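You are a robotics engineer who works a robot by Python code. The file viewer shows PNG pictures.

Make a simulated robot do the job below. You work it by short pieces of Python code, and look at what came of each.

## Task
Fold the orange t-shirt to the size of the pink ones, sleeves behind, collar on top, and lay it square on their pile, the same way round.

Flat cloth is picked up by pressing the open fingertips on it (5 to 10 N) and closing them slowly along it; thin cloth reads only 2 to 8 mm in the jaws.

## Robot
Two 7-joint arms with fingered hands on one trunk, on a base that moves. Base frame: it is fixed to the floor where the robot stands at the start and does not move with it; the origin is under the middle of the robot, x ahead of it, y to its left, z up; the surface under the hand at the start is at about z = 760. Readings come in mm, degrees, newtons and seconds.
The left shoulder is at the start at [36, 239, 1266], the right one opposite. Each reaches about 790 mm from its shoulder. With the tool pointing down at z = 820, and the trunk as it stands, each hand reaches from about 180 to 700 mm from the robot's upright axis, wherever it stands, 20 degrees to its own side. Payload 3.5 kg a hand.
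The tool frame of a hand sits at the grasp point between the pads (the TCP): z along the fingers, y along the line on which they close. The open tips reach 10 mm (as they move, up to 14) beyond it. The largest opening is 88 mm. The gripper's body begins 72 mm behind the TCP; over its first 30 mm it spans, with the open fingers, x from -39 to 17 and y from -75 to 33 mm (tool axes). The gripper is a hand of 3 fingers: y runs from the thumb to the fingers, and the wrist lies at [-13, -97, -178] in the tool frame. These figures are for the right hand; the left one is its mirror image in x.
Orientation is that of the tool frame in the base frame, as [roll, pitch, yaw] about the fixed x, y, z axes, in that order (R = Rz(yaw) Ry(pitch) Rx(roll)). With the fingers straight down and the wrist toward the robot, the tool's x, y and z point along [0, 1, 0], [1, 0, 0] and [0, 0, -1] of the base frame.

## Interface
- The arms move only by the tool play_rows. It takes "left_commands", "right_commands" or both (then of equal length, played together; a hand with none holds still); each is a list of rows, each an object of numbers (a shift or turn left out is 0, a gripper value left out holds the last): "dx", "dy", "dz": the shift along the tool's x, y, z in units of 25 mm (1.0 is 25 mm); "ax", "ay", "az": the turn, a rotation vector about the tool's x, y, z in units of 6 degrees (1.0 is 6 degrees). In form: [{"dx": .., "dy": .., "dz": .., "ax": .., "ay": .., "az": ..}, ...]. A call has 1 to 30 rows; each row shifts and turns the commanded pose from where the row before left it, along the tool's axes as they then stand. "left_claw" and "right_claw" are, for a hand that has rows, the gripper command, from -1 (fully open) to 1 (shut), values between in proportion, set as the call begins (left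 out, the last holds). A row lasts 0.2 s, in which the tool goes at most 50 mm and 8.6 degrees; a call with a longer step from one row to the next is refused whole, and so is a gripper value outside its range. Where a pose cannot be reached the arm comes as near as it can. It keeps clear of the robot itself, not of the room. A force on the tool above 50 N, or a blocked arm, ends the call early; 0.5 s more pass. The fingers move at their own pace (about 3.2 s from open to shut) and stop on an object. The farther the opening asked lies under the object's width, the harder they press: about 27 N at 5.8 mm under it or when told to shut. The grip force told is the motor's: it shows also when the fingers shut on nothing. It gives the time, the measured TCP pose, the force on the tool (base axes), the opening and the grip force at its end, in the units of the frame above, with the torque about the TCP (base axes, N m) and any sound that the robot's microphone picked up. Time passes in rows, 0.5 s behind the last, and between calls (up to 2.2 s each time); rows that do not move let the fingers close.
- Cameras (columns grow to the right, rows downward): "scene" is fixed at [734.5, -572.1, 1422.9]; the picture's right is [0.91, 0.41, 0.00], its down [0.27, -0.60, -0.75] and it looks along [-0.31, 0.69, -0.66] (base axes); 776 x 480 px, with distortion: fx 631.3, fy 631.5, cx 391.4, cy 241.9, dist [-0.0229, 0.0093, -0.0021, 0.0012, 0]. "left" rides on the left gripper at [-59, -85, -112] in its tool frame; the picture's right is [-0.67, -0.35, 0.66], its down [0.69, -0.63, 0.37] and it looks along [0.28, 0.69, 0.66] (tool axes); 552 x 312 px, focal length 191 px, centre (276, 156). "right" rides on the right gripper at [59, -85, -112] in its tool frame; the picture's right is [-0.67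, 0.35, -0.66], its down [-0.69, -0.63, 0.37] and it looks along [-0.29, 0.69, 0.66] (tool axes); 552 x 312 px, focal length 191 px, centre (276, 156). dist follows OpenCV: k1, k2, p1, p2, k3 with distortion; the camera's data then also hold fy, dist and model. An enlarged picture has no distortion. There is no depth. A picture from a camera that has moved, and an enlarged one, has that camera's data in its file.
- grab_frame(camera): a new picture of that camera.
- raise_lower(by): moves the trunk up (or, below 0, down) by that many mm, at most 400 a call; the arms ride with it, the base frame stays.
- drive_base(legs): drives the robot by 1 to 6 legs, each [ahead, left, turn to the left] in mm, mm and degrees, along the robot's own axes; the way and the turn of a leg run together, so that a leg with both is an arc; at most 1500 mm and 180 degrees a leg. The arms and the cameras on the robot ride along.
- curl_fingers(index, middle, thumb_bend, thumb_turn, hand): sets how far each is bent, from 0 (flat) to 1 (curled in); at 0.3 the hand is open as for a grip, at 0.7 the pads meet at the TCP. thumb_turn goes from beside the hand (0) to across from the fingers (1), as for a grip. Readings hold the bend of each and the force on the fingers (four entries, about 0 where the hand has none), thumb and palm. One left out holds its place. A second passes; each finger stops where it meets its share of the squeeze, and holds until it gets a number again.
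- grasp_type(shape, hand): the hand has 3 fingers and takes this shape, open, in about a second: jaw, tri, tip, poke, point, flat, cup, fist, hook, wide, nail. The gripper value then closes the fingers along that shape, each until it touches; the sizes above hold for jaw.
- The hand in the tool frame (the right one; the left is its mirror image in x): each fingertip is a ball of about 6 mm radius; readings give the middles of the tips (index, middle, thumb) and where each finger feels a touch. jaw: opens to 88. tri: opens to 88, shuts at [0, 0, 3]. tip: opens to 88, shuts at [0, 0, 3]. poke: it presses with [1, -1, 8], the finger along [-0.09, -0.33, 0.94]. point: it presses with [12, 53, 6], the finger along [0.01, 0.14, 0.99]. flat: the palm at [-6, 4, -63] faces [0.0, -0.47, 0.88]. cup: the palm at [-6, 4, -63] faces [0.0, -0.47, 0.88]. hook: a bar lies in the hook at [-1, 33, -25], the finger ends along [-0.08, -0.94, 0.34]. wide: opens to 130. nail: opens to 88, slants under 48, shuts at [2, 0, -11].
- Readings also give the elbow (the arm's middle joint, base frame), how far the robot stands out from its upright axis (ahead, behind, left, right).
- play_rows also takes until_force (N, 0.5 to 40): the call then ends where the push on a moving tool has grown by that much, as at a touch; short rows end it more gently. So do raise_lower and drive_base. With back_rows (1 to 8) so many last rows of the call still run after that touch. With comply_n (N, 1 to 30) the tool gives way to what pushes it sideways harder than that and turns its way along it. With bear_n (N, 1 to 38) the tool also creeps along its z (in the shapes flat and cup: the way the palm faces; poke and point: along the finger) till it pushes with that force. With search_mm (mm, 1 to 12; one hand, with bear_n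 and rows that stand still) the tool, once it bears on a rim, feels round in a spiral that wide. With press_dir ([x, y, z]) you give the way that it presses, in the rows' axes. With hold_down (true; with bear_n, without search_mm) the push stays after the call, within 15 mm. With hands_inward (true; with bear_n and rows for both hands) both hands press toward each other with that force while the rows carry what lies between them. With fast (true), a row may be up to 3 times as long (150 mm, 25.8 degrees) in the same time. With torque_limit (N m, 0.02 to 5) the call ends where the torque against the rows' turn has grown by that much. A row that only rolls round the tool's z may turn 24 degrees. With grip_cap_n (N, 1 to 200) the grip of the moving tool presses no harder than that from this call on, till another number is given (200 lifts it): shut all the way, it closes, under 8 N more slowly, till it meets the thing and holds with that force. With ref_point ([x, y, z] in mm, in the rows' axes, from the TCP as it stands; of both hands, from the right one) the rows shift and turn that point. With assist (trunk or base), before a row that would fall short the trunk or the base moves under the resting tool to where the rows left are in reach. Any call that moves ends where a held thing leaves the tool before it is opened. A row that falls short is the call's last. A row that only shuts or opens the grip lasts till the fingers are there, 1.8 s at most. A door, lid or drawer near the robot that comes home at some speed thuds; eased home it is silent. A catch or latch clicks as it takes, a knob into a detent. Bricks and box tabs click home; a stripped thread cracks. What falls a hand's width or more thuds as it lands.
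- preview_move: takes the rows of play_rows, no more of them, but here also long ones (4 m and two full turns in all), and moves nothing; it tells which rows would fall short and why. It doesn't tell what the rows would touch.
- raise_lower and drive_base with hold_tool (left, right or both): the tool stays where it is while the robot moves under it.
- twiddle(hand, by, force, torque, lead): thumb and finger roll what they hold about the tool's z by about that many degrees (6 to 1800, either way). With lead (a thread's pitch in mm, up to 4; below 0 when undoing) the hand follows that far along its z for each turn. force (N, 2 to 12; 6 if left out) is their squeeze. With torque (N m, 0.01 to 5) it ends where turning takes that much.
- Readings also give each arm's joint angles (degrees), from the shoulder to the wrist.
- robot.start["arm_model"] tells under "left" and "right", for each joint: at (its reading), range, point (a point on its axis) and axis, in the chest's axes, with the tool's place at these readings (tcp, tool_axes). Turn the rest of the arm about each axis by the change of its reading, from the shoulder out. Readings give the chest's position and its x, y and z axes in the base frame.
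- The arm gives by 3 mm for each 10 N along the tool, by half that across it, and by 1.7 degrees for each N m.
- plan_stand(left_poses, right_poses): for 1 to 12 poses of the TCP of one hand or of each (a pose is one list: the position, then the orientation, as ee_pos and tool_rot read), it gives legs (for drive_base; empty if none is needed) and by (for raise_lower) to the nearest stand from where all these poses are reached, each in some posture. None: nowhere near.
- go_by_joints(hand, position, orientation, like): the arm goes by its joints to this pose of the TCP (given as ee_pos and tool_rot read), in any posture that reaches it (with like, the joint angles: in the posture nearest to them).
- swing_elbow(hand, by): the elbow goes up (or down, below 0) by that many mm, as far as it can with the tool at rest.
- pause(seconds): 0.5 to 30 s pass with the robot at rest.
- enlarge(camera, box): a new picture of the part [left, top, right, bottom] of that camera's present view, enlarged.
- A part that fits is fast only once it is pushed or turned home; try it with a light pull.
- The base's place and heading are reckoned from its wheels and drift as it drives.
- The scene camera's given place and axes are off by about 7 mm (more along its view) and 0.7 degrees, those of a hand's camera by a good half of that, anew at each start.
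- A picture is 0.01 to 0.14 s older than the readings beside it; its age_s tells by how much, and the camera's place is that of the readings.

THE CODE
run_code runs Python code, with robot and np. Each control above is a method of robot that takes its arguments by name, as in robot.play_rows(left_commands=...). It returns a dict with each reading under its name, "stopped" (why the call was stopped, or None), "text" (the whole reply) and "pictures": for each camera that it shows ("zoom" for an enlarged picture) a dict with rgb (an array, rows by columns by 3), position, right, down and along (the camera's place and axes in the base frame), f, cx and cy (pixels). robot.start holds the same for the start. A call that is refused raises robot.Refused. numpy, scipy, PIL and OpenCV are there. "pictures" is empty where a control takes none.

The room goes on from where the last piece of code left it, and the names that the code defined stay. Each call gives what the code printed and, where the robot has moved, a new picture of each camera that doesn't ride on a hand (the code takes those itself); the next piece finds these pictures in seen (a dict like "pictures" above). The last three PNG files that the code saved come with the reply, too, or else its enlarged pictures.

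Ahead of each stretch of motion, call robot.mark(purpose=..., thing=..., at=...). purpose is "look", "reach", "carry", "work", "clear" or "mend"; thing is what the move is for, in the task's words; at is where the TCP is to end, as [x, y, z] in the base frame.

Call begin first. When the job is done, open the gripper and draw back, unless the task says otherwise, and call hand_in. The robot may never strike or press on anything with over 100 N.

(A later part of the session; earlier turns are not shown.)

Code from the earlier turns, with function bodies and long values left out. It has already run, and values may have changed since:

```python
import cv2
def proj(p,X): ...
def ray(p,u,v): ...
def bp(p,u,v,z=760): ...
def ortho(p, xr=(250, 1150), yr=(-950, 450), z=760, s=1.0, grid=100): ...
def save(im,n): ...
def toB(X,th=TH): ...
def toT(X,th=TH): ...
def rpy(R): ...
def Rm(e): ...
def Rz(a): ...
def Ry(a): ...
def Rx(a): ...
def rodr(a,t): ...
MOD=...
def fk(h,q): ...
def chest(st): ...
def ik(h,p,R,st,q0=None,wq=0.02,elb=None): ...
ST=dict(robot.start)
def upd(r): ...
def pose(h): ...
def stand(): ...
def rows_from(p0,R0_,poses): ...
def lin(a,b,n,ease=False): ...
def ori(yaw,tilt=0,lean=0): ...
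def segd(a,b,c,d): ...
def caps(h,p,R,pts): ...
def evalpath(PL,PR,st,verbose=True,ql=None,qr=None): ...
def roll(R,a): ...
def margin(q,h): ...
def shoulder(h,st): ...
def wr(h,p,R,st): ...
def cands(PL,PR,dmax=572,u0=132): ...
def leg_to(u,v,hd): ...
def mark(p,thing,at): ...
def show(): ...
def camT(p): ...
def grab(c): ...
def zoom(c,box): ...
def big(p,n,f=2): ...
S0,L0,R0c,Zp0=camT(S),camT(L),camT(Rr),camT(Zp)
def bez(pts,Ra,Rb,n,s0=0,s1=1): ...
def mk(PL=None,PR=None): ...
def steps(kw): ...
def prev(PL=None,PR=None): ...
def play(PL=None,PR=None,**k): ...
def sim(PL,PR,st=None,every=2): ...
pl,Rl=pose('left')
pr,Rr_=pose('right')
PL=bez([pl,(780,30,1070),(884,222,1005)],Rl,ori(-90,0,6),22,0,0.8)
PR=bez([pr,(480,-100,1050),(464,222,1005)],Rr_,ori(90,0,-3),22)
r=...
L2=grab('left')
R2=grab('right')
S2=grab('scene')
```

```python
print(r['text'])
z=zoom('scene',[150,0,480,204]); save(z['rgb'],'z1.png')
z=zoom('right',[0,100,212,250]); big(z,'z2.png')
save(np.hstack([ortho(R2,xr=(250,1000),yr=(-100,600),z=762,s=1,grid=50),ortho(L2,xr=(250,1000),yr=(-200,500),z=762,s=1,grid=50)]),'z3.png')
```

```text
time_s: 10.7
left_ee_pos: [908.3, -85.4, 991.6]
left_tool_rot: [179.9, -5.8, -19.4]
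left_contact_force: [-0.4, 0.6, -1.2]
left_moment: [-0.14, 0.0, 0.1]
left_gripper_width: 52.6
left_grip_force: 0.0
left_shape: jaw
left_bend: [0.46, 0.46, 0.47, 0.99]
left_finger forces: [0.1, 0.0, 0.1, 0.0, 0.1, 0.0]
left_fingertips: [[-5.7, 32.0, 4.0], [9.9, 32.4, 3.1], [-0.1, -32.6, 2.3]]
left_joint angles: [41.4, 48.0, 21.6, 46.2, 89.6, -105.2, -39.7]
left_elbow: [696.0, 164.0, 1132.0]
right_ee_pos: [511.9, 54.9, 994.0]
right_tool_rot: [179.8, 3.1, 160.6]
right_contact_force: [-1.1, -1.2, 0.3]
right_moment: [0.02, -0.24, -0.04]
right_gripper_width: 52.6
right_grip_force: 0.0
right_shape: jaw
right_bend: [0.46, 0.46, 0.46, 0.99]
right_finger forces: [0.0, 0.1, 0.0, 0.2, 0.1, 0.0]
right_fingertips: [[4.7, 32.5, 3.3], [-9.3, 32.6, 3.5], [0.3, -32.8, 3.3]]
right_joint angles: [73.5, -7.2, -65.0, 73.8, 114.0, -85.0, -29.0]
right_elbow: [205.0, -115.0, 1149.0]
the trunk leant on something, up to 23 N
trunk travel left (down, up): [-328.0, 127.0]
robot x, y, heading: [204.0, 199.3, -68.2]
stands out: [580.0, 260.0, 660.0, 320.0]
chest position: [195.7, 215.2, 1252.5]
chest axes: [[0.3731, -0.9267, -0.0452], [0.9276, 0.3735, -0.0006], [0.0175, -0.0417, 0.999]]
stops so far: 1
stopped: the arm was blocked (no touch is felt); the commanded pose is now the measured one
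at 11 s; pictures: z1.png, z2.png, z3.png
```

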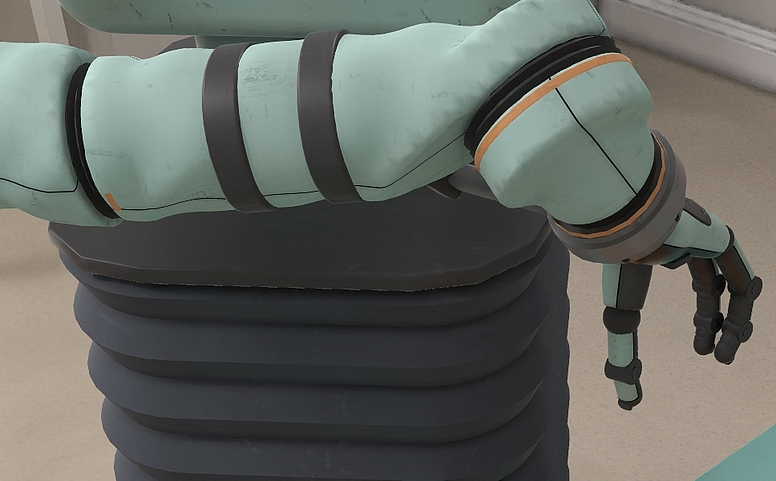

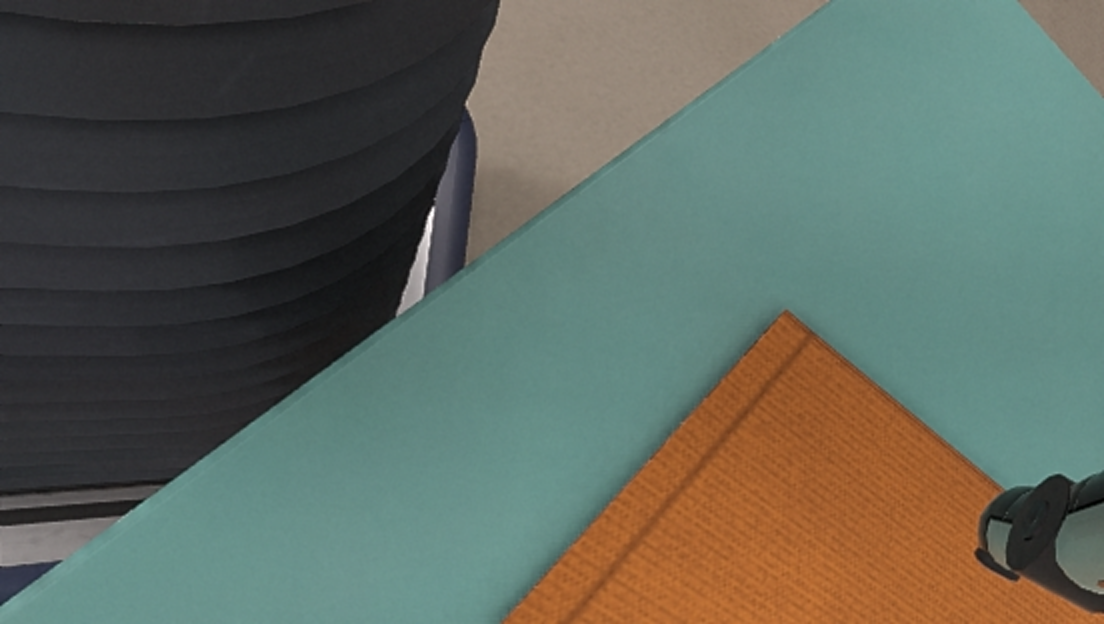

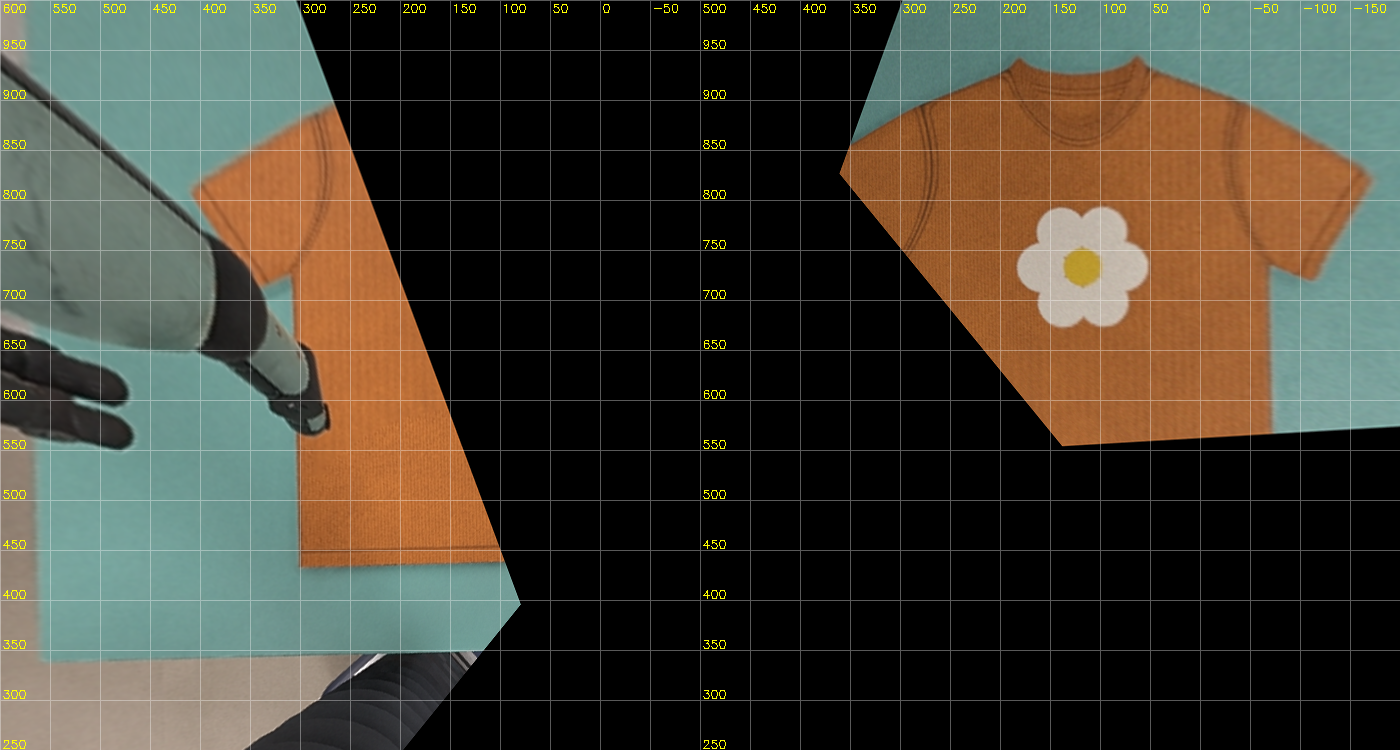

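```python
def sil(p,uv,st):
    d=ray(p,*uv); o=p['position']-np.array([st[0],st[1],0]); t=-(o[:2]@d[:2])/(d[:2]@d[:2]); q=o+t*d
    return round(np.hypot(*q[:2])),round((np.degrees(np.arctan2(q[1],q[0]))-st[2]+180)%360-180),round(q[2])
st=stand()
for uv in [(391,110),(391,170),(391,235),(174,100),(183,140),(194,180),(205,225),(220,285),(232,335)]: print('scene',uv,sil(S2,uv,st))
for uv in [(303,10),(288,70),(268,125),(243,195),(224,255),(205,310),(190,348)]: print('right',uv,sil(R2,(uv[0]/2,uv[1]/2),st))
print([bp(R2,u/2,v/2) for u,v in [(455,162),(215,333),(0,490)]])
```

```text
scene (391, 110) (169, 92, 907)
scene (391, 170) (169, 92, 789)
scene (391, 235) (169, 92, 638)
scene (174, 100) (171, -67, 959)
scene (183, 140) (172, -67, 889)
scene (194, 180) (171, -67, 811)
scene (205, 225) (171, -67, 714)
scene (220, 285) (171, -67, 564)
scene (232, 335) (173, -67, 419)
right (303, 10) (161, 83, 923)
right (288, 70) (163, 82, 880)
right (268, 125) (162, 82, 824)
right (243, 195) (161, 83, 725)
right (224, 255) (161, 83, 599)
right (205, 310) (161, 83, 414)
right (190, 348) (157, 84, 205)
[array([341.6, 562.9, 760. ]), array([346.2, 232.4, 760. ]), array([349.2, 117.6, 760. ])]
at 11 s; pictures: none, as the robot has not moved
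```

```python
def extra(r):
    ex=[l for l in r['text'].split('\n') if not any(l.startswith(s) for s in('left_','right_','time_s','trunk travel','robot x','stands','chest'))]
    if ex: print('\n'.join(ex))
    return r
mark('mend','orange t-shirt',(886,222,992))
s=stand()
r=extra(upd(robot.drive_base(legs=[leg_to(s[0]-30,s[1],s[2])],hold_tool='both'))); show()
if not r['stopped']:
    mark('reach','orange t-shirt',(886,222,768))
    r=extra(upd(robot.raise_lower(by=-165))); show()
L3=grab('left');R3=grab('right');S3=grab('scene')
save(np.hstack([ortho(R3,xr=(330,680),yr=(50,400),z=762,s=2,grid=50),ortho(L3,xr=(650,1000),yr=(0,350),z=762,s=2,grid=50)]),'z3.png')
```

```text
the trunk leant on something, up to 18 N
stops so far: 1
t 12.5 stopped None stand [ 91.  254.5 -48.5  -8.5]
left [888.1 221.9 989.9] z [  10.    0. -100.] y [   0. -100.   -0.] F [0.9, -0.2, 0.2] w 52.6 g 0.0 q [ 60.  53.  17.  13.  81. -94. -60.] elb [ 595.3  350.7 1212. ]
right [466.8 221.9 992.7] z [   5.    0. -100.] y [ -0. 100.   0.] F [-1.8, -2.9, 1.4] w 52.6 g 0.0 q [ 76. -12. -63.  62. 116. -86. -35.] elb [ 215.3  -15.3 1159. ]
stops so far: 1
t 15.1 stopped None stand [  91.   254.5  -48.5 -180.3]
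left [884.8 222.4 828.2] z [ 10.  -0. -99.] y [  -0. -100.    0.] F [0.0, 0.6, -0.4] w 52.6 g 0.0 q [  42.   55.   24.   55.  100. -109.  -35.] elb [603.6 387.5 947. ]
right [465.1 222.6 829. ] z [   5.    0. -100.] y [ -0. 100.   0.] F [-2.0, 1.2, 0.7] w 52.6 g 0.1 q [ 83.  -9. -62.  76. 110. -87. -22.] elb [248.  -56.9 966. ]
at 15 s; pictures: scene, z3.png
```

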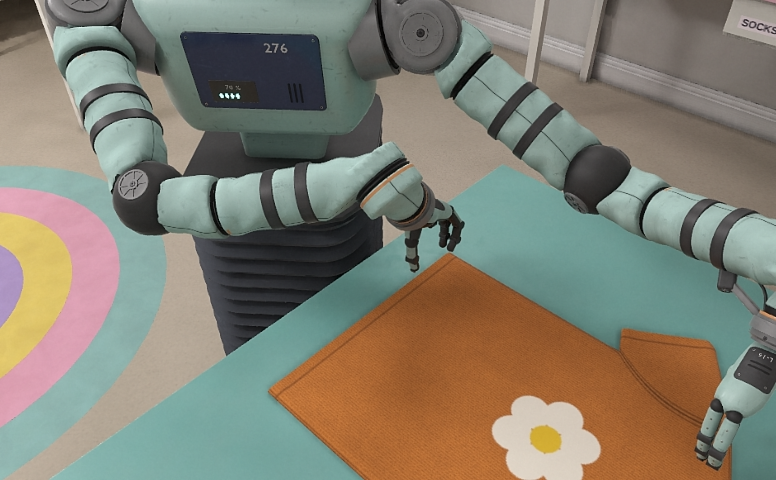

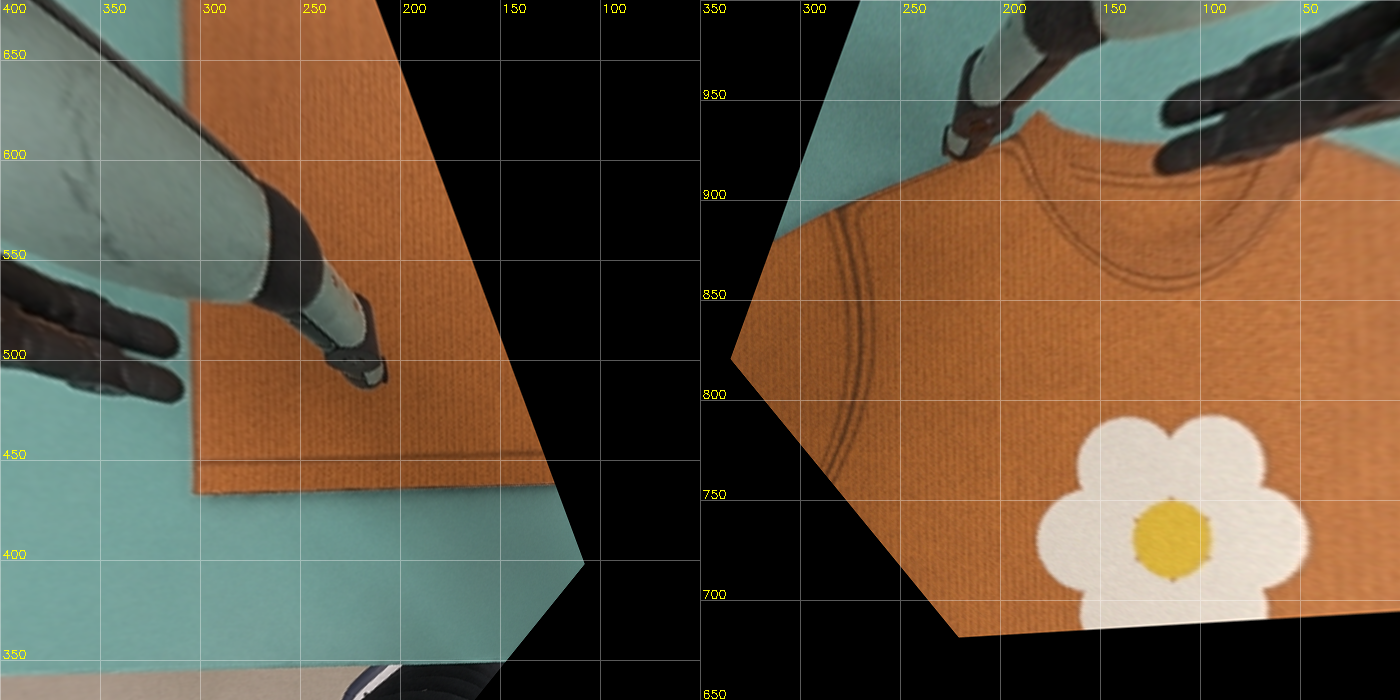

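```python
def tri(obs):
    A=np.zeros((3,3));b=np.zeros(3)
    for o,d in obs:
        M=np.eye(3)-np.outer(d,d);A+=M;b+=M@o
    X=np.linalg.solve(A,b); return X,[round(float(np.linalg.norm(np.cross(X-o,d))),1) for o,d in obs]
def cen(p,kind,z=762,xr=(650,820),yr=(30,210)):
    im=ortho(p,xr=xr,yr=yr,z=z,s=2,grid=0); hsv=cv2.cvtColor(im,cv2.COLOR_RGB2HSV)
    m=((hsv[...,0]>19)&(hsv[...,0]<35)&(hsv[...,1]>110)&(hsv[...,2]>100)).astype(np.uint8)
    n,lab,stt,c=cv2.connectedComponentsWithStats(m); i=1+np.argmax(stt[1:,4])
    return np.array([xr[1]-c[i][1]/2,yr[1]-c[i][0]/2,z]),2*np.sqrt(stt[i,4]/np.pi)/2
for n,p in dict(S0=S0,L0=L0,R0=R0c,L2=L2,L3=L3).items(): print(n,cen(p,'y'),p['position'])
def ob(p,X): d=np.asarray(X,float)-p['position']; return (p['position'],d/np.linalg.norm(d))
print(tri([ob(L2,cen(L2,'y')[0]),ob(L3,cen(L3,'y')[0])]))
print(tri([ob(R2,(433,300,762)),ob(R3,(433,303.5,762))]))
z=zoom('left',[250,130,430,232]); big(z,'z1.png')
big(R3,'r.png'); big(L3,'l.png')
```

```text
S0 (array([734.9, 123.4, 762. ]), np.float64(36.61151363601268)) [ 882.8 -295.6 1422.9]
L0 (array([747.3, 112.1, 762. ]), np.float64(36.759018850483365)) [ 403.1  165.4 1197.4]
R0 (array([735.3, 122.5, 762. ]), np.float64(35.802708161005434)) [ 361.9  -47.7 1166.6]
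L2 (array([733.3, 118. , 762. ]), np.float64(37.50481818441693)) [ 814.9  305.2 1097.3]
L3 (array([730.5, 114.1, 762. ]), np.float64(38.678889139475245)) [814.1 306.4 933.8]
(array([734.7, 122.4, 769.6]), [0.5, 0.5])
(array([432. , 296.5, 769.3]), [0.3, 0.3])
at 15 s; pictures: z1.png, r.png, l.png
```

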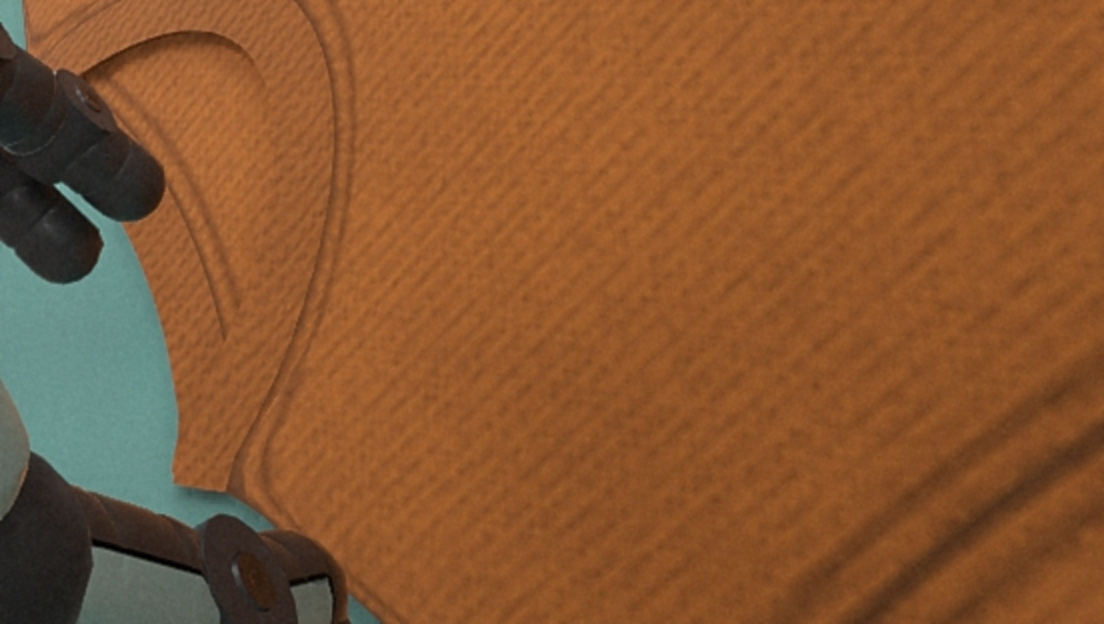

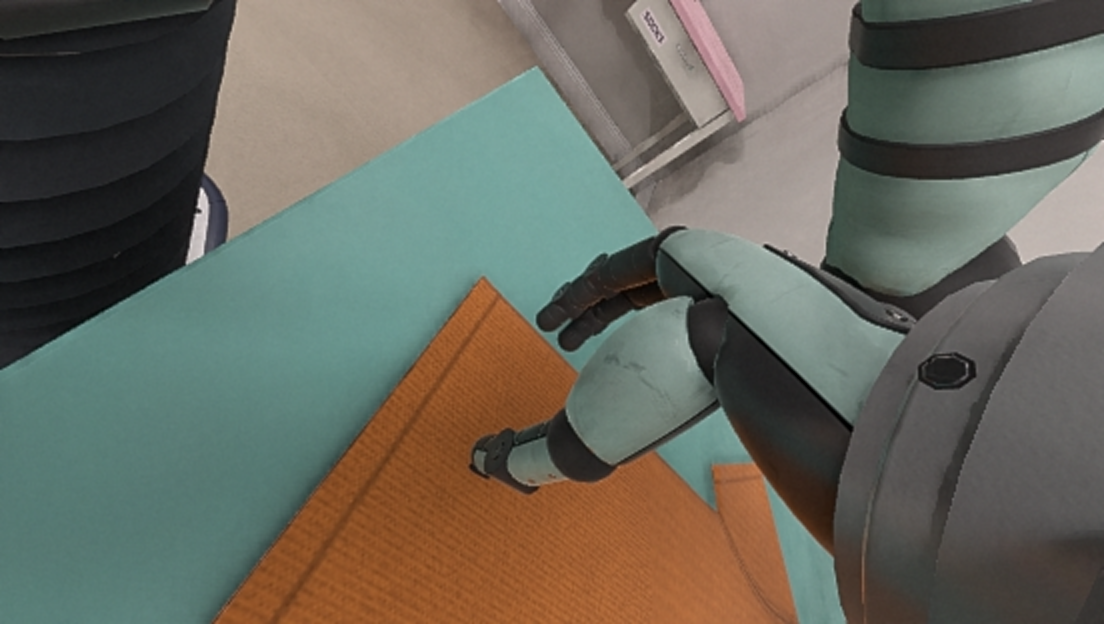

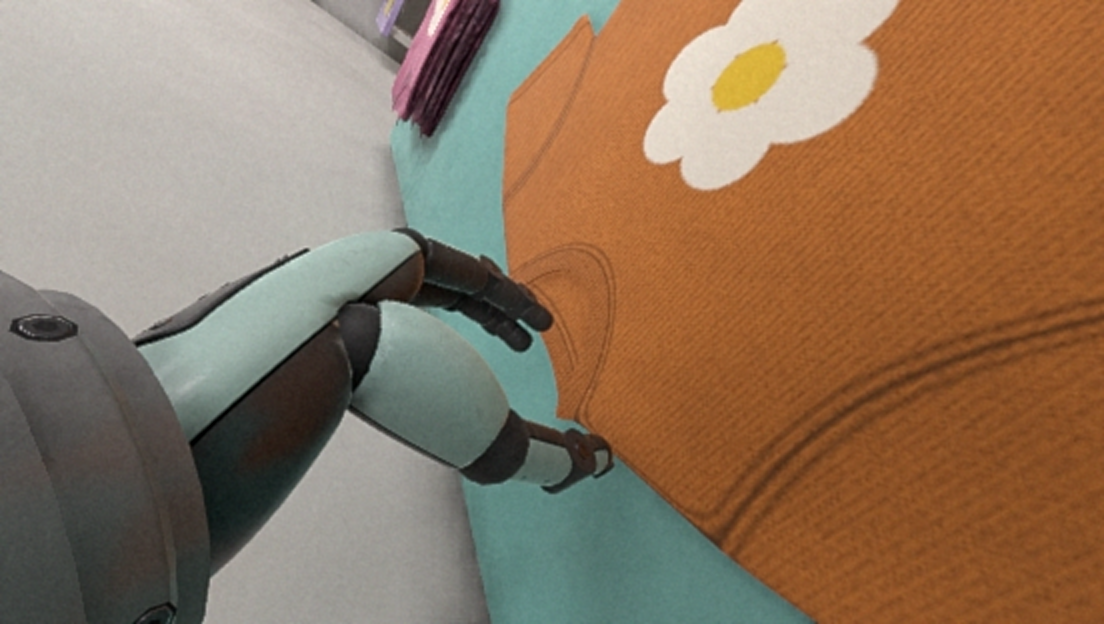

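```python
ZC=769.5
print('neck',bp(L3,557/2,417/2,ZC),bp(L2,692/2,440/2,ZC),bp(L2,625/2,349/2,ZC),'hem',bp(R3,484/2,277/2,ZC),bp(R3,215/2,623/2,ZC),'pit',bp(R3,718/2,512/2,ZC),bp(L2,690/2,146/2,ZC))
tL=((885,226,782),ori(-89,0,5)); tR=((453,218,782),ori(91,0,-2))
PL=lin(pose('left'),tL,5,True); PR=lin(pose('right'),tR,5,True)
pv=prev(PL,PR)
if 'every row' in pv['text']:
    mark('reach','orange t-shirt',(885,226,775))
    r=play(PL,PR); show()
    if not r['stopped']:
        r=extra(upd(robot.play_rows(left_commands=[{}]*6,right_commands=[{}]*6,bear_n=7))); show()
        print(ST['left_finger forces'],ST['right_finger forces'])
L4=grab('left');R4=grab('right'); big(L4,'l.png'); big(R4,'r.png')
```

```text
neck [938.3 187.7 769.5] [937.4 186.9 769.5] [940.5  70.6 769.5] hem [433.4 296.3 769.5] [437.6 123.7 769.5] pit [715.2 305.9 769.5] [737.1 -58.9 769.5]
{'left_commands': (np.float64(11.5), np.float64(0.4)), 'right_commands': (np.float64(12.1), np.float64(0.3))}
every row is in reach
left joints allow a turn about the tool's z of: [20.0, -180.0]
right joints allow a turn about the tool's z of: [110.0, -20.0]
stops so far: 1
t 17.2 stopped None stand [  91.   254.5  -48.5 -179.5]
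left [883.2 226.1 781.7] z [   9.    0. -100.] y [   2. -100.   -0.] F [0.5, 0.3, -1.0] w 52.6 g 0.1 q [  40.   52.   25.   51.   96. -104.  -41.] elb [596.  384.8 933. ]
right [452.8 217.3 782.8] z [   4.    0. -100.] y [ -2. 100.  -0.] F [-2.5, -1.1, 1.3] w 52.6 g 0.0 q [ 84.  -6. -72.  76. 111. -76. -29.] elb [242.2 -70.6 966. ]
left joints allow a turn about the tool's z of: [10.0, -180.0]
right joints allow a turn about the tool's z of: [110.0, -20.0]
stops so far: 1
t 18.7 stopped None stand [  91.   254.5  -48.5 -179.3]
left [884.5 225.3 771.3] z [   9.   -0. -100.] y [   2. -100.    0.] F [-0.8, 0.6, 7.2] w 52.3 g 0.0 q [  41.   51.   25.   48.   94. -102.  -44.] elb [596.7 379.8 933. ]
right [452.6 217.3 774.8] z [   4.    0. -100.] y [ -2. 100.  -0.] F [-0.7, -1.2, 3.5] w 52.6 g 0.1 q [ 83.  -6. -73.  75. 111. -76. -30.] elb [241.2 -67.7 962. ]
[0.1, 0.0, 0.0, 0.0, 0.1, 0.0] [0.0, 0.0, 0.0, 0.0, 0.0, 0.0]
at 19 s; pictures: scene, l.png, r.png
```

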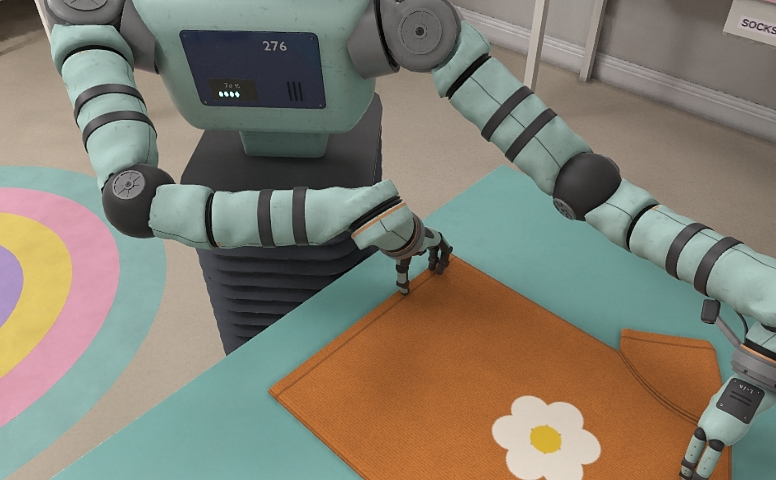

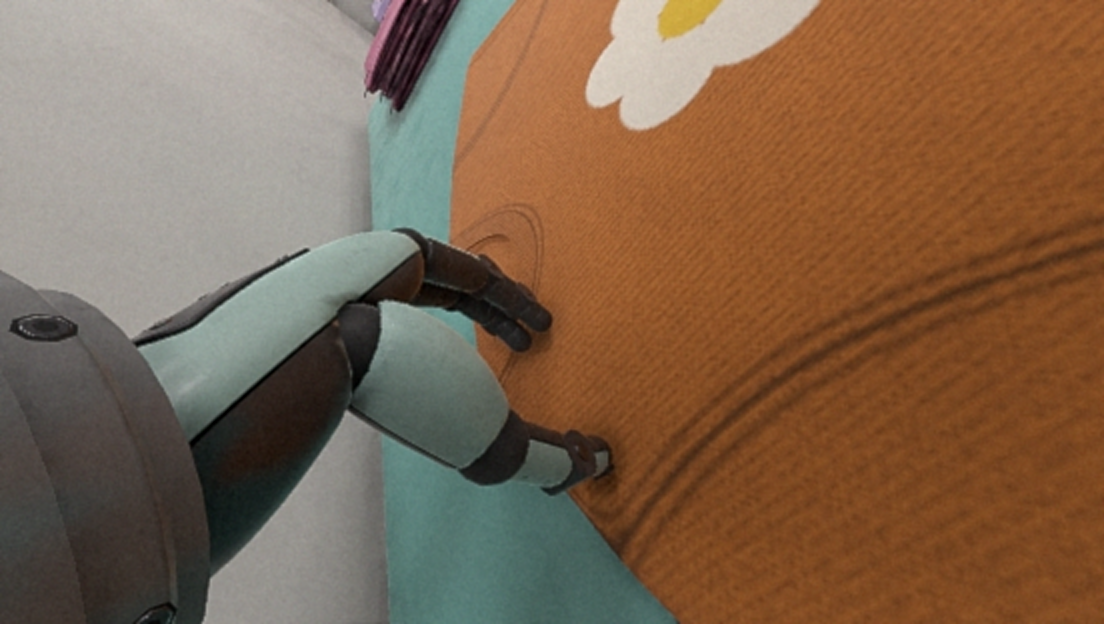

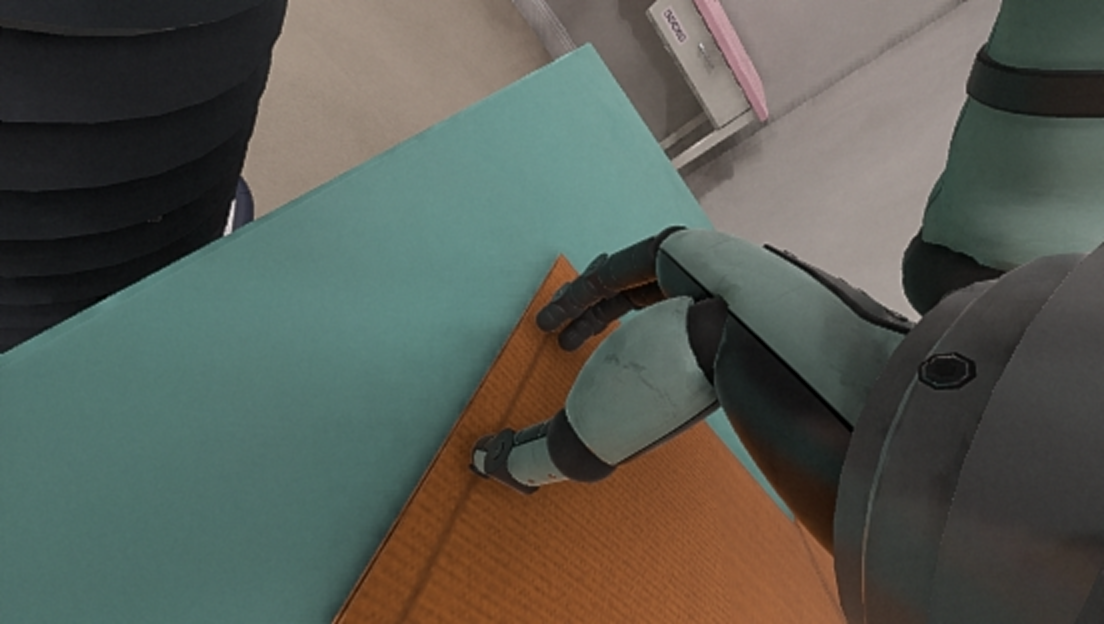

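```python
mark('work','orange t-shirt',(885,226,772))
r=extra(upd(robot.play_rows(left_commands=[{}]*4,right_commands=[{}]*4,bear_n=8))); show()
r=extra(upd(robot.play_rows(left_commands=[{}]*12,right_commands=[{}]*12,bear_n=8,left_claw=1,right_claw=1))); show()
print(ST['left_finger forces'],ST['right_finger forces'],ST['left_fingertips'],ST['right_fingertips'])
L5=grab('left');R5=grab('right')
big(zoom('left',[170,110,382,230]),'l.png'); big(zoom('right',[170,110,382,230]),'r.png')
```

```text
left joints allow a turn about the tool's z of: [10.0, -180.0]
right joints allow a turn about the tool's z of: [110.0, -20.0]
stops so far: 1
t 20.0 stopped None stand [  91.   254.5  -48.5 -179.3]
left [884.4 225.6 771.4] z [   9.   -0. -100.] y [   2. -100.    1.] F [0.5, 1.1, 8.5] w 52.6 g 0.1 q [  41.   51.   25.   48.   94. -102.  -44.] elb [596.7 379.8 933. ]
right [452.4 218.2 771.4] z [   4.    0. -100.] y [ -2. 100.   0.] F [-1.9, -1.5, 7.5] w 52.3 g 0.1 q [ 82.  -7. -73.  74. 111. -76. -30.] elb [240.9 -66.8 959. ]
left joints allow a turn about the tool's z of: [20.0, -180.0]
right joints allow a turn about the tool's z of: [110.0, -20.0]
stops so far: 1
t 25.4 stopped None stand [  91.   254.5  -48.5 -179.4]
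left [884.2 225.5 772. ] z [   9.    0. -100.] y [   2. -100.   -0.] F [-0.9, 2.1, 7.7] w 0.0 g 26.8 q [  41.   52.   25.   48.   94. -102.  -44.] elb [596.7 379.8 933. ]
right [452.7 217.6 772.1] z [   4.    0. -100.] y [ -2. 100.  -0.] F [-0.1, -0.3, 6.9] w 0.0 g 26.9 q [ 82.  -7. -73.  74. 111. -76. -30.] elb [240.9 -66.8 960. ]
[0.1, 0.0, 0.0, 0.1, 0.0, 0.1] [0.1, 0.0, 0.1, 0.0, 0.0, 0.1] [[-5.6, 2.0, 3.5], [9.0, 0.2, 4.6], [0.0, -11.8, 3.3]] [[5.1, 1.6, 2.6], [-10.1, 2.0, 4.0], [-0.8, -11.0, 2.8]]
at 25 s; pictures: scene, l.png, r.png
```

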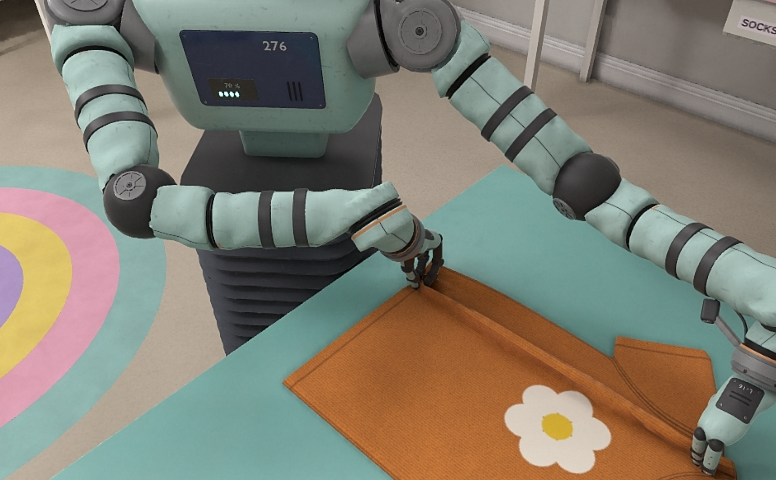

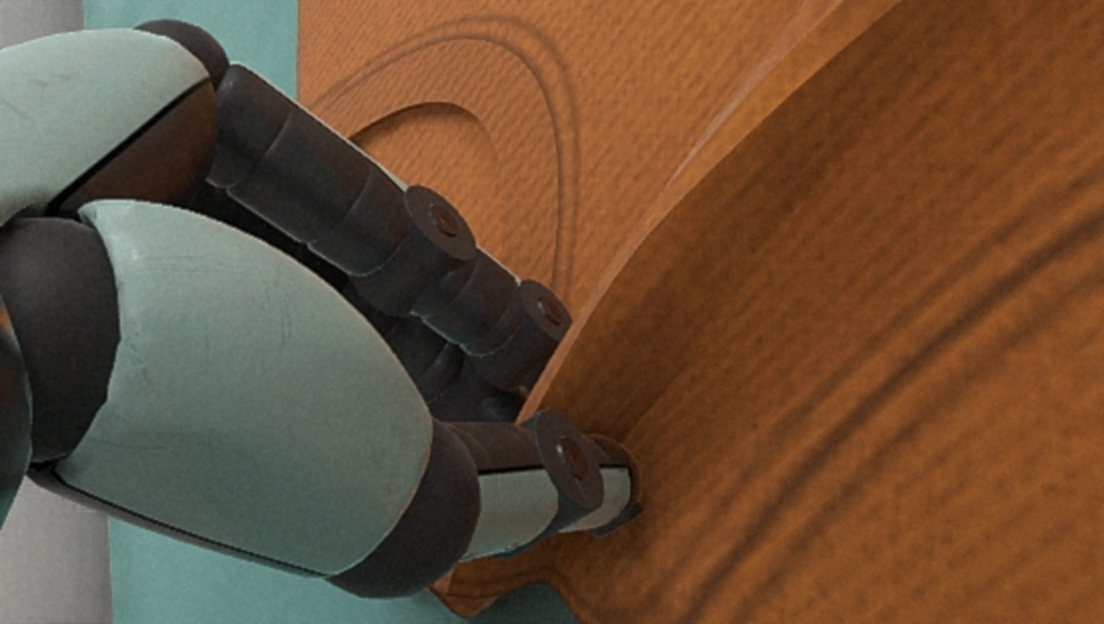

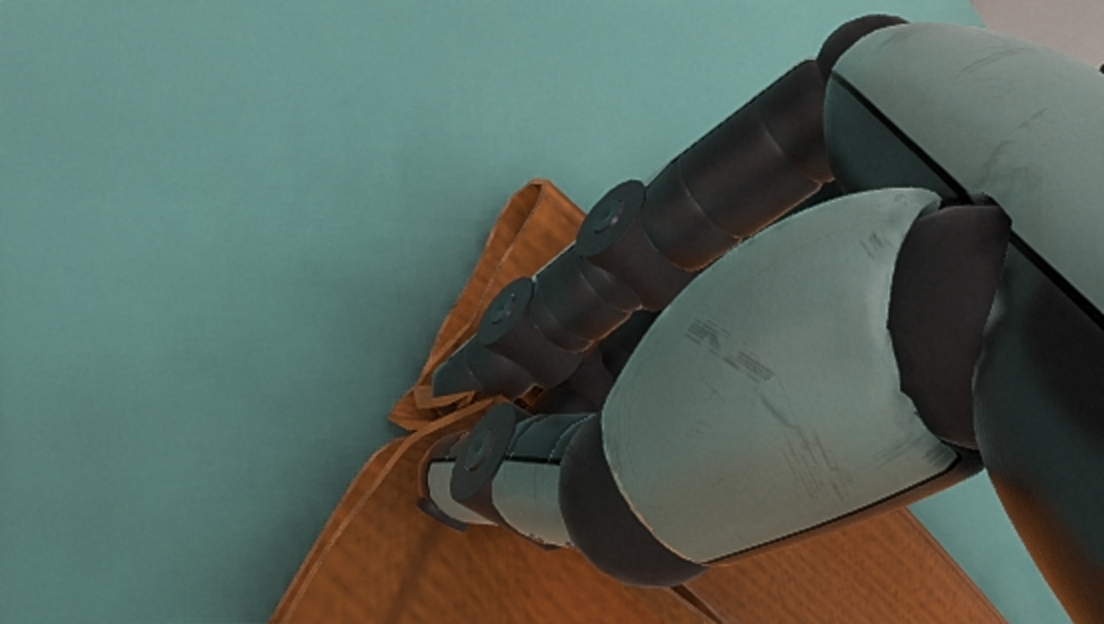

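```python
show()
r=robot.grab_frame(camera='scene'); print(r['text'][:300])
big(zoom('right',[222,155,314,207]),'r.png')
save(zoom('scene',[350,220,510,320])['rgb'],'z1.png')
save(zoom('scene',[576,330,776,480])['rgb'],'z2.png')
```

```text
t 25.4 stopped None stand [  91.   254.5  -48.5 -179.4]
left [884.2 225.5 772. ] z [   9.    0. -100.] y [   2. -100.   -0.] F [-0.9, 2.1, 7.7] w 0.0 g 26.8 q [  41.   52.   25.   48.   94. -102.  -44.] elb [596.7 379.8 933. ]
right [452.7 217.6 772.1] z [   4.    0. -100.] y [ -2. 100.  -0.] F [-0.1, -0.3, 6.9] w 0.0 g 26.9 q [ 82.  -7. -73.  74. 111. -76. -30.] elb [240.9 -66.8 960. ]
taken
at 25 s; pictures: r.png, z1.png, z2.png
```

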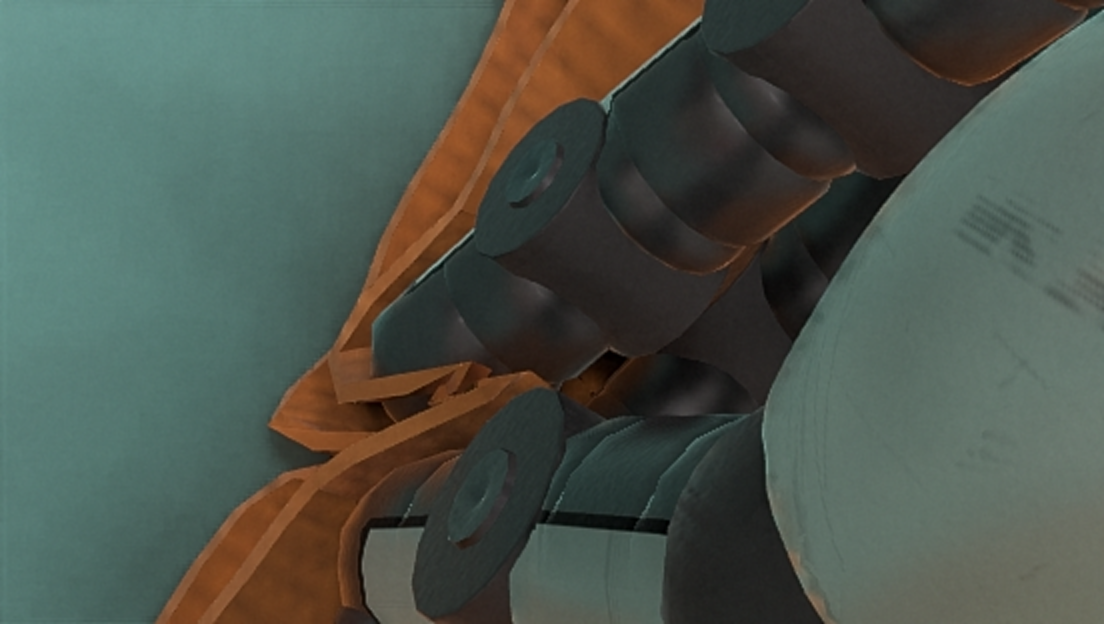

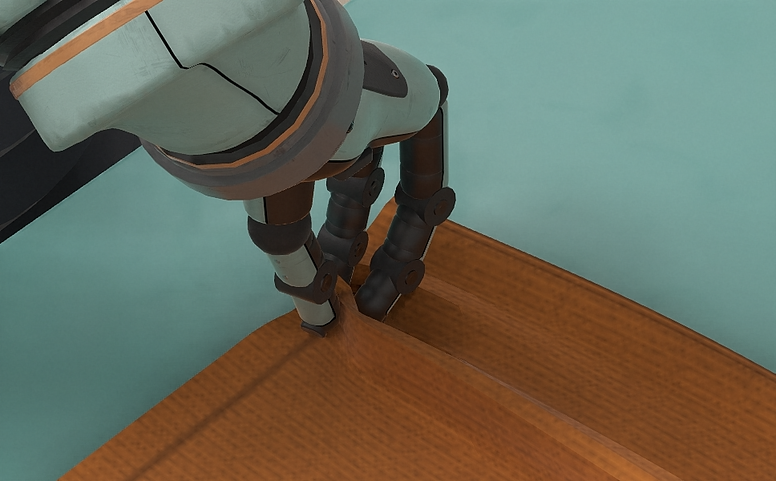

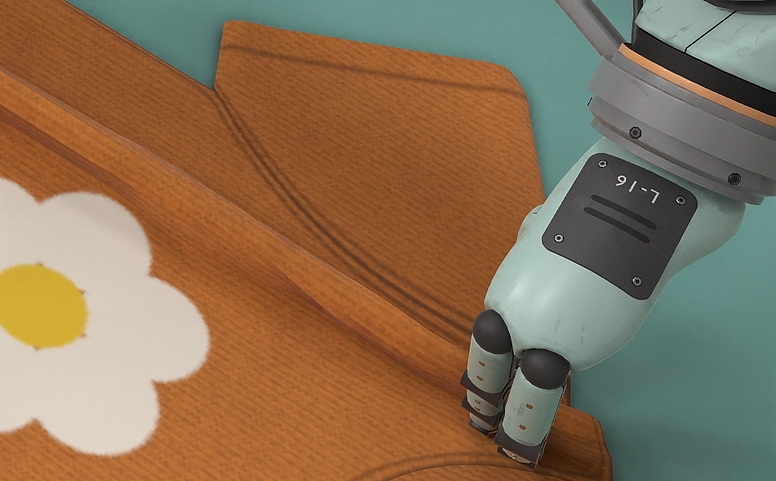

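```python
pl,Rl=pose('left'); pr,Rr_=pose('right')
DL=pl-pr; DIST=np.linalg.norm(DL[:2]); print(DIST)
RL0,RR0=Rl.copy(),Rr_.copy()
PL=bez([pl,pl+[0,0,70],pl+[-12,-45,150]],Rl,Rl,11); PR=bez([pr,pr+[0,0,70],pr+[-12,-45,150]],Rr_,Rr_,11)
pv=prev(PL,PR)
if 'every row' in pv['text']:
    mark('work','orange t-shirt',PL[-1][0])
    r=play(PL,PR); show()
L6=grab('left');R6=grab('right'); big(L6,'l.png'); big(R6,'r.png')
```

```text
431.55645053689085
{'left_commands': (np.float64(18.8), np.float64(0.0)), 'right_commands': (np.float64(18.8), np.float64(0.0))}
every row is in reach
left joints allow a turn about the tool's z of: [30.0, -180.0]
right joints allow a turn about the tool's z of: [90.0, -40.0]
stops so far: 1
t 28.1 stopped None stand [  91.   254.5  -48.5 -180.4]
left [873.3 180.4 917.8] z [   9.    0. -100.] y [   2. -100.    0.] F [-0.3, 1.2, -1.7] w 0.0 g 26.9 q [  50.   59.   18.   61.  107. -117.  -17.] elb [619.9 374.2 984. ]
right [441.5 172.4 918.7] z [   4.    0. -100.] y [ -2. 100.   0.] F [-0.2, -0.9, -1.1] w 0.0 g 27.0 q [104.   8. -70.  88. 132. -76. -24.] elb [ 244.4 -128.1 1082. ]
at 28 s; pictures: scene, l.png, r.png
```

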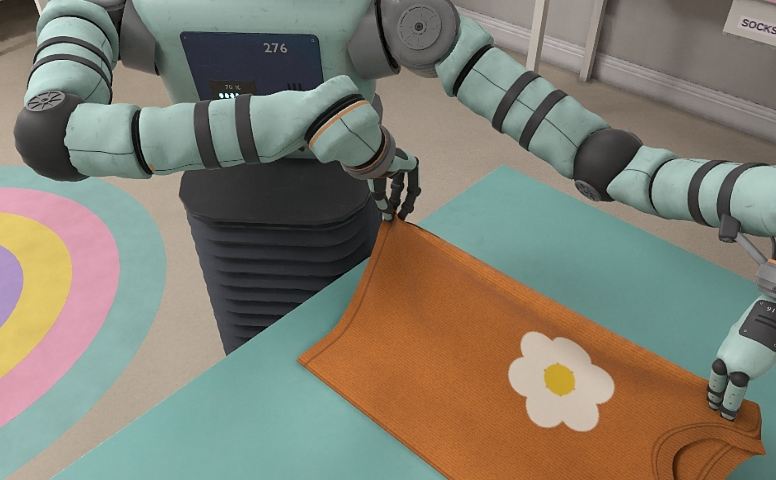

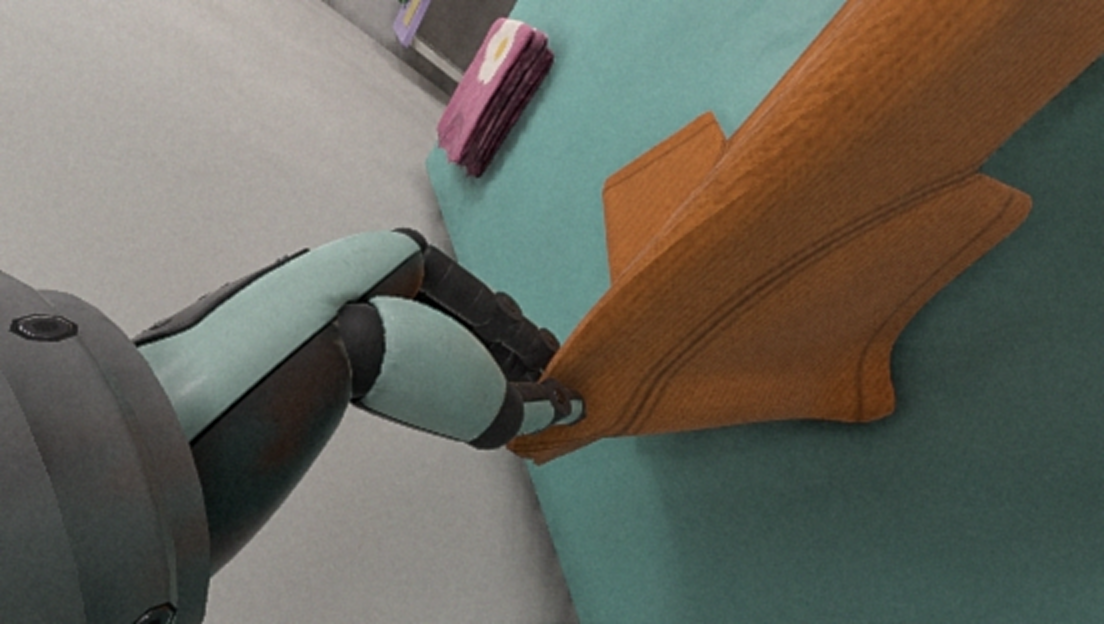

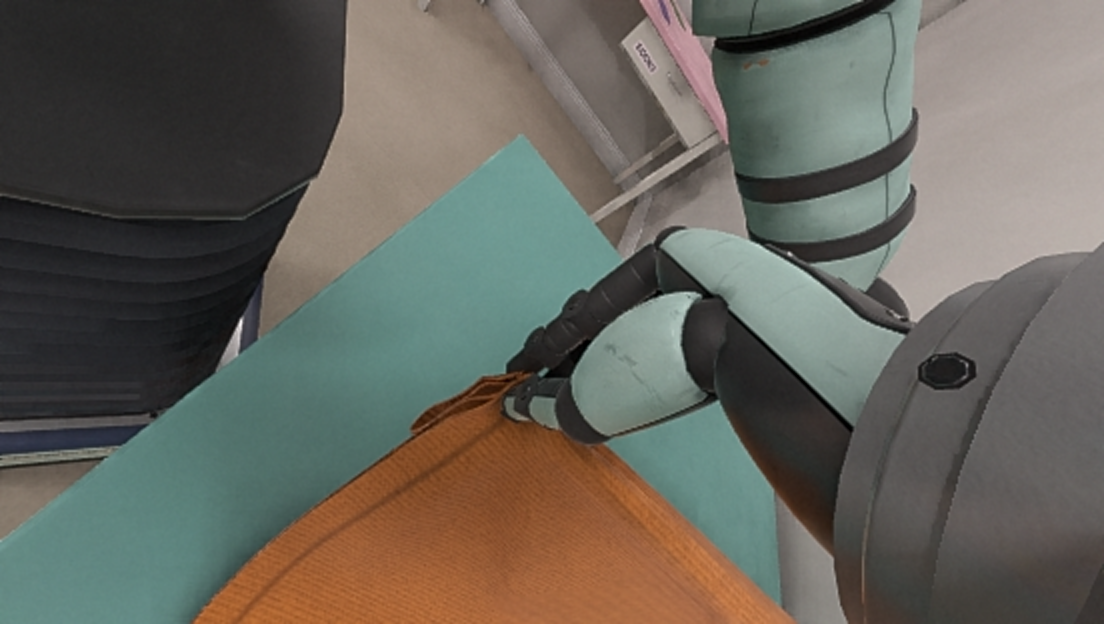

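```python
big(zoom('right',[170,165,290,233]),'r.png')
def feas(PL,PR,st,dmax=580):
    sc=0
    for h,Pp in(('left',PL),('right',PR)):
        sg=-1 if h=='left' else 1
        for p,R in Pp:
            w=wr(h,p,R,st); d=np.linalg.norm(w); cr=np.degrees(np.arctan2(sg*w[1],w[0]))
            wa=w+MOD[h]['s']
            sc=max(sc,(d-dmax)/20,(cr-50)/5,(330-d)/30,(200-wa[0])/30 if abs(wa[1])<400 else -9) if sc!=0 else max((d-dmax)/20,(cr-50)/5,(330-d)/30,(200-wa[0])/30 if abs(wa[1])<400 else -9)
    return sc
def best(PL,PR,us=(90,50,0),dzs=(-180,),k=3):
    out=[(round(feas(PL,PR,(u,v,hd,dz)),2),(u,v,hd,dz)) for u in us for v in range(-300,601,50) for hd in range(-60,61,10) for dz in dzs]
    return sorted(out)[:k]
def frame(phi): return Rz(phi)[:,0],Rz(phi)[:,1]
def rollA(R,a,phi): return Rz(phi)@Rx(a)@Rz(-phi)@R
def held(hem,phi,z,rl,rr):
    a,l=frame(phi); h=np.array([hem[0],hem[1],z],float)
    return (h+a*DIST,rollA(Rz(phi)@RL0,rl,phi)),(h,rollA(Rz(phi)@RR0,rr,phi))
for phi,hem in [(30,(400,150)),(45,(400,120)),(60,(410,90)),(75,(420,60)),(90,(440,40))]:
    a,l=frame(phi); h=np.array([*hem,0.])
    K=[held((h-l*330)[:2],phi,1100,-45,-55),held((h-l*170)[:2],phi,930,-35,-45),held(h[:2],phi,785,-30,-35)]
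    print(phi,'lay',best([k[0] for k in K],[k[1] for k in K]))
    h2=h-l*200
    def f2(o,z,rl):
        R=rollA(ori(phi-90),rl,phi); q=h2+l*o+[0,0,z]; return (q+a*DIST,R),(q,R)
    K=[f2(0,772,0),f2(190,950,0),f2(-5,785,30)]
    print('   fold2',best([k[0] for k in K],[k[1] for k in K]))
```

```text
30 lay [(np.float64(1.54), (90, 250, -40, -180)), (np.float64(2.07), (90, 150, -30, -180)), (np.float64(2.07), (90, 300, -40, -180))]
   fold2 [(np.float64(3.5), (90, 300, -60, -180)), (np.float64(3.68), (90, 250, -50, -180)), (np.float64(3.77), (90, 350, -60, -180))]
45 lay [(np.float64(1.3), (90, 150, -20, -180)), (np.float64(1.35), (90, 100, -20, -180)), (np.float64(1.56), (90, 200, -20, -180))]
   fold2 [(np.float64(2.11), (90, 250, -40, -180)), (np.float64(2.72), (90, 300, -40, -180)), (np.float64(2.76), (90, 250, -50, -180))]
60 lay [(np.float64(0.35), (90, 150, -10, -180)), (np.float64(0.4), (90, 200, -10, -180)), (np.float64(0.61), (90, 100, -10, -180))]
   fold2 [(np.float64(1.13), (90, 200, -30, -180)), (np.float64(1.27), (90, 250, -30, -180)), (np.float64(1.62), (90, 300, -30, -180))]
75 lay [(np.float64(-0.0), (90, 150, 0, -180)), (np.float64(0.21), (90, 200, 0, -180)), (np.float64(0.49), (90, 100, 0, -180))]
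   fold2 [(np.float64(0.77), (90, 150, -10, -180)), (np.float64(0.96), (90, 100, -10, -180)), (np.float64(1.13), (90, 150, -20, -180))]
90 lay [(np.float64(0.16), (90, 50, 20, -180)), (np.float64(0.69), (90, 0, 20, -180)), (np.float64(0.7), (90, 400, 10, -180))]
   fold2 [(np.float64(0.69), (90, 50, 0, -180)), (np.float64(0.8), (90, 450, 0, -180)), (np.float64(1.0), (90, 500, 0, -180))]
at 29 s; pictures: r.png
```

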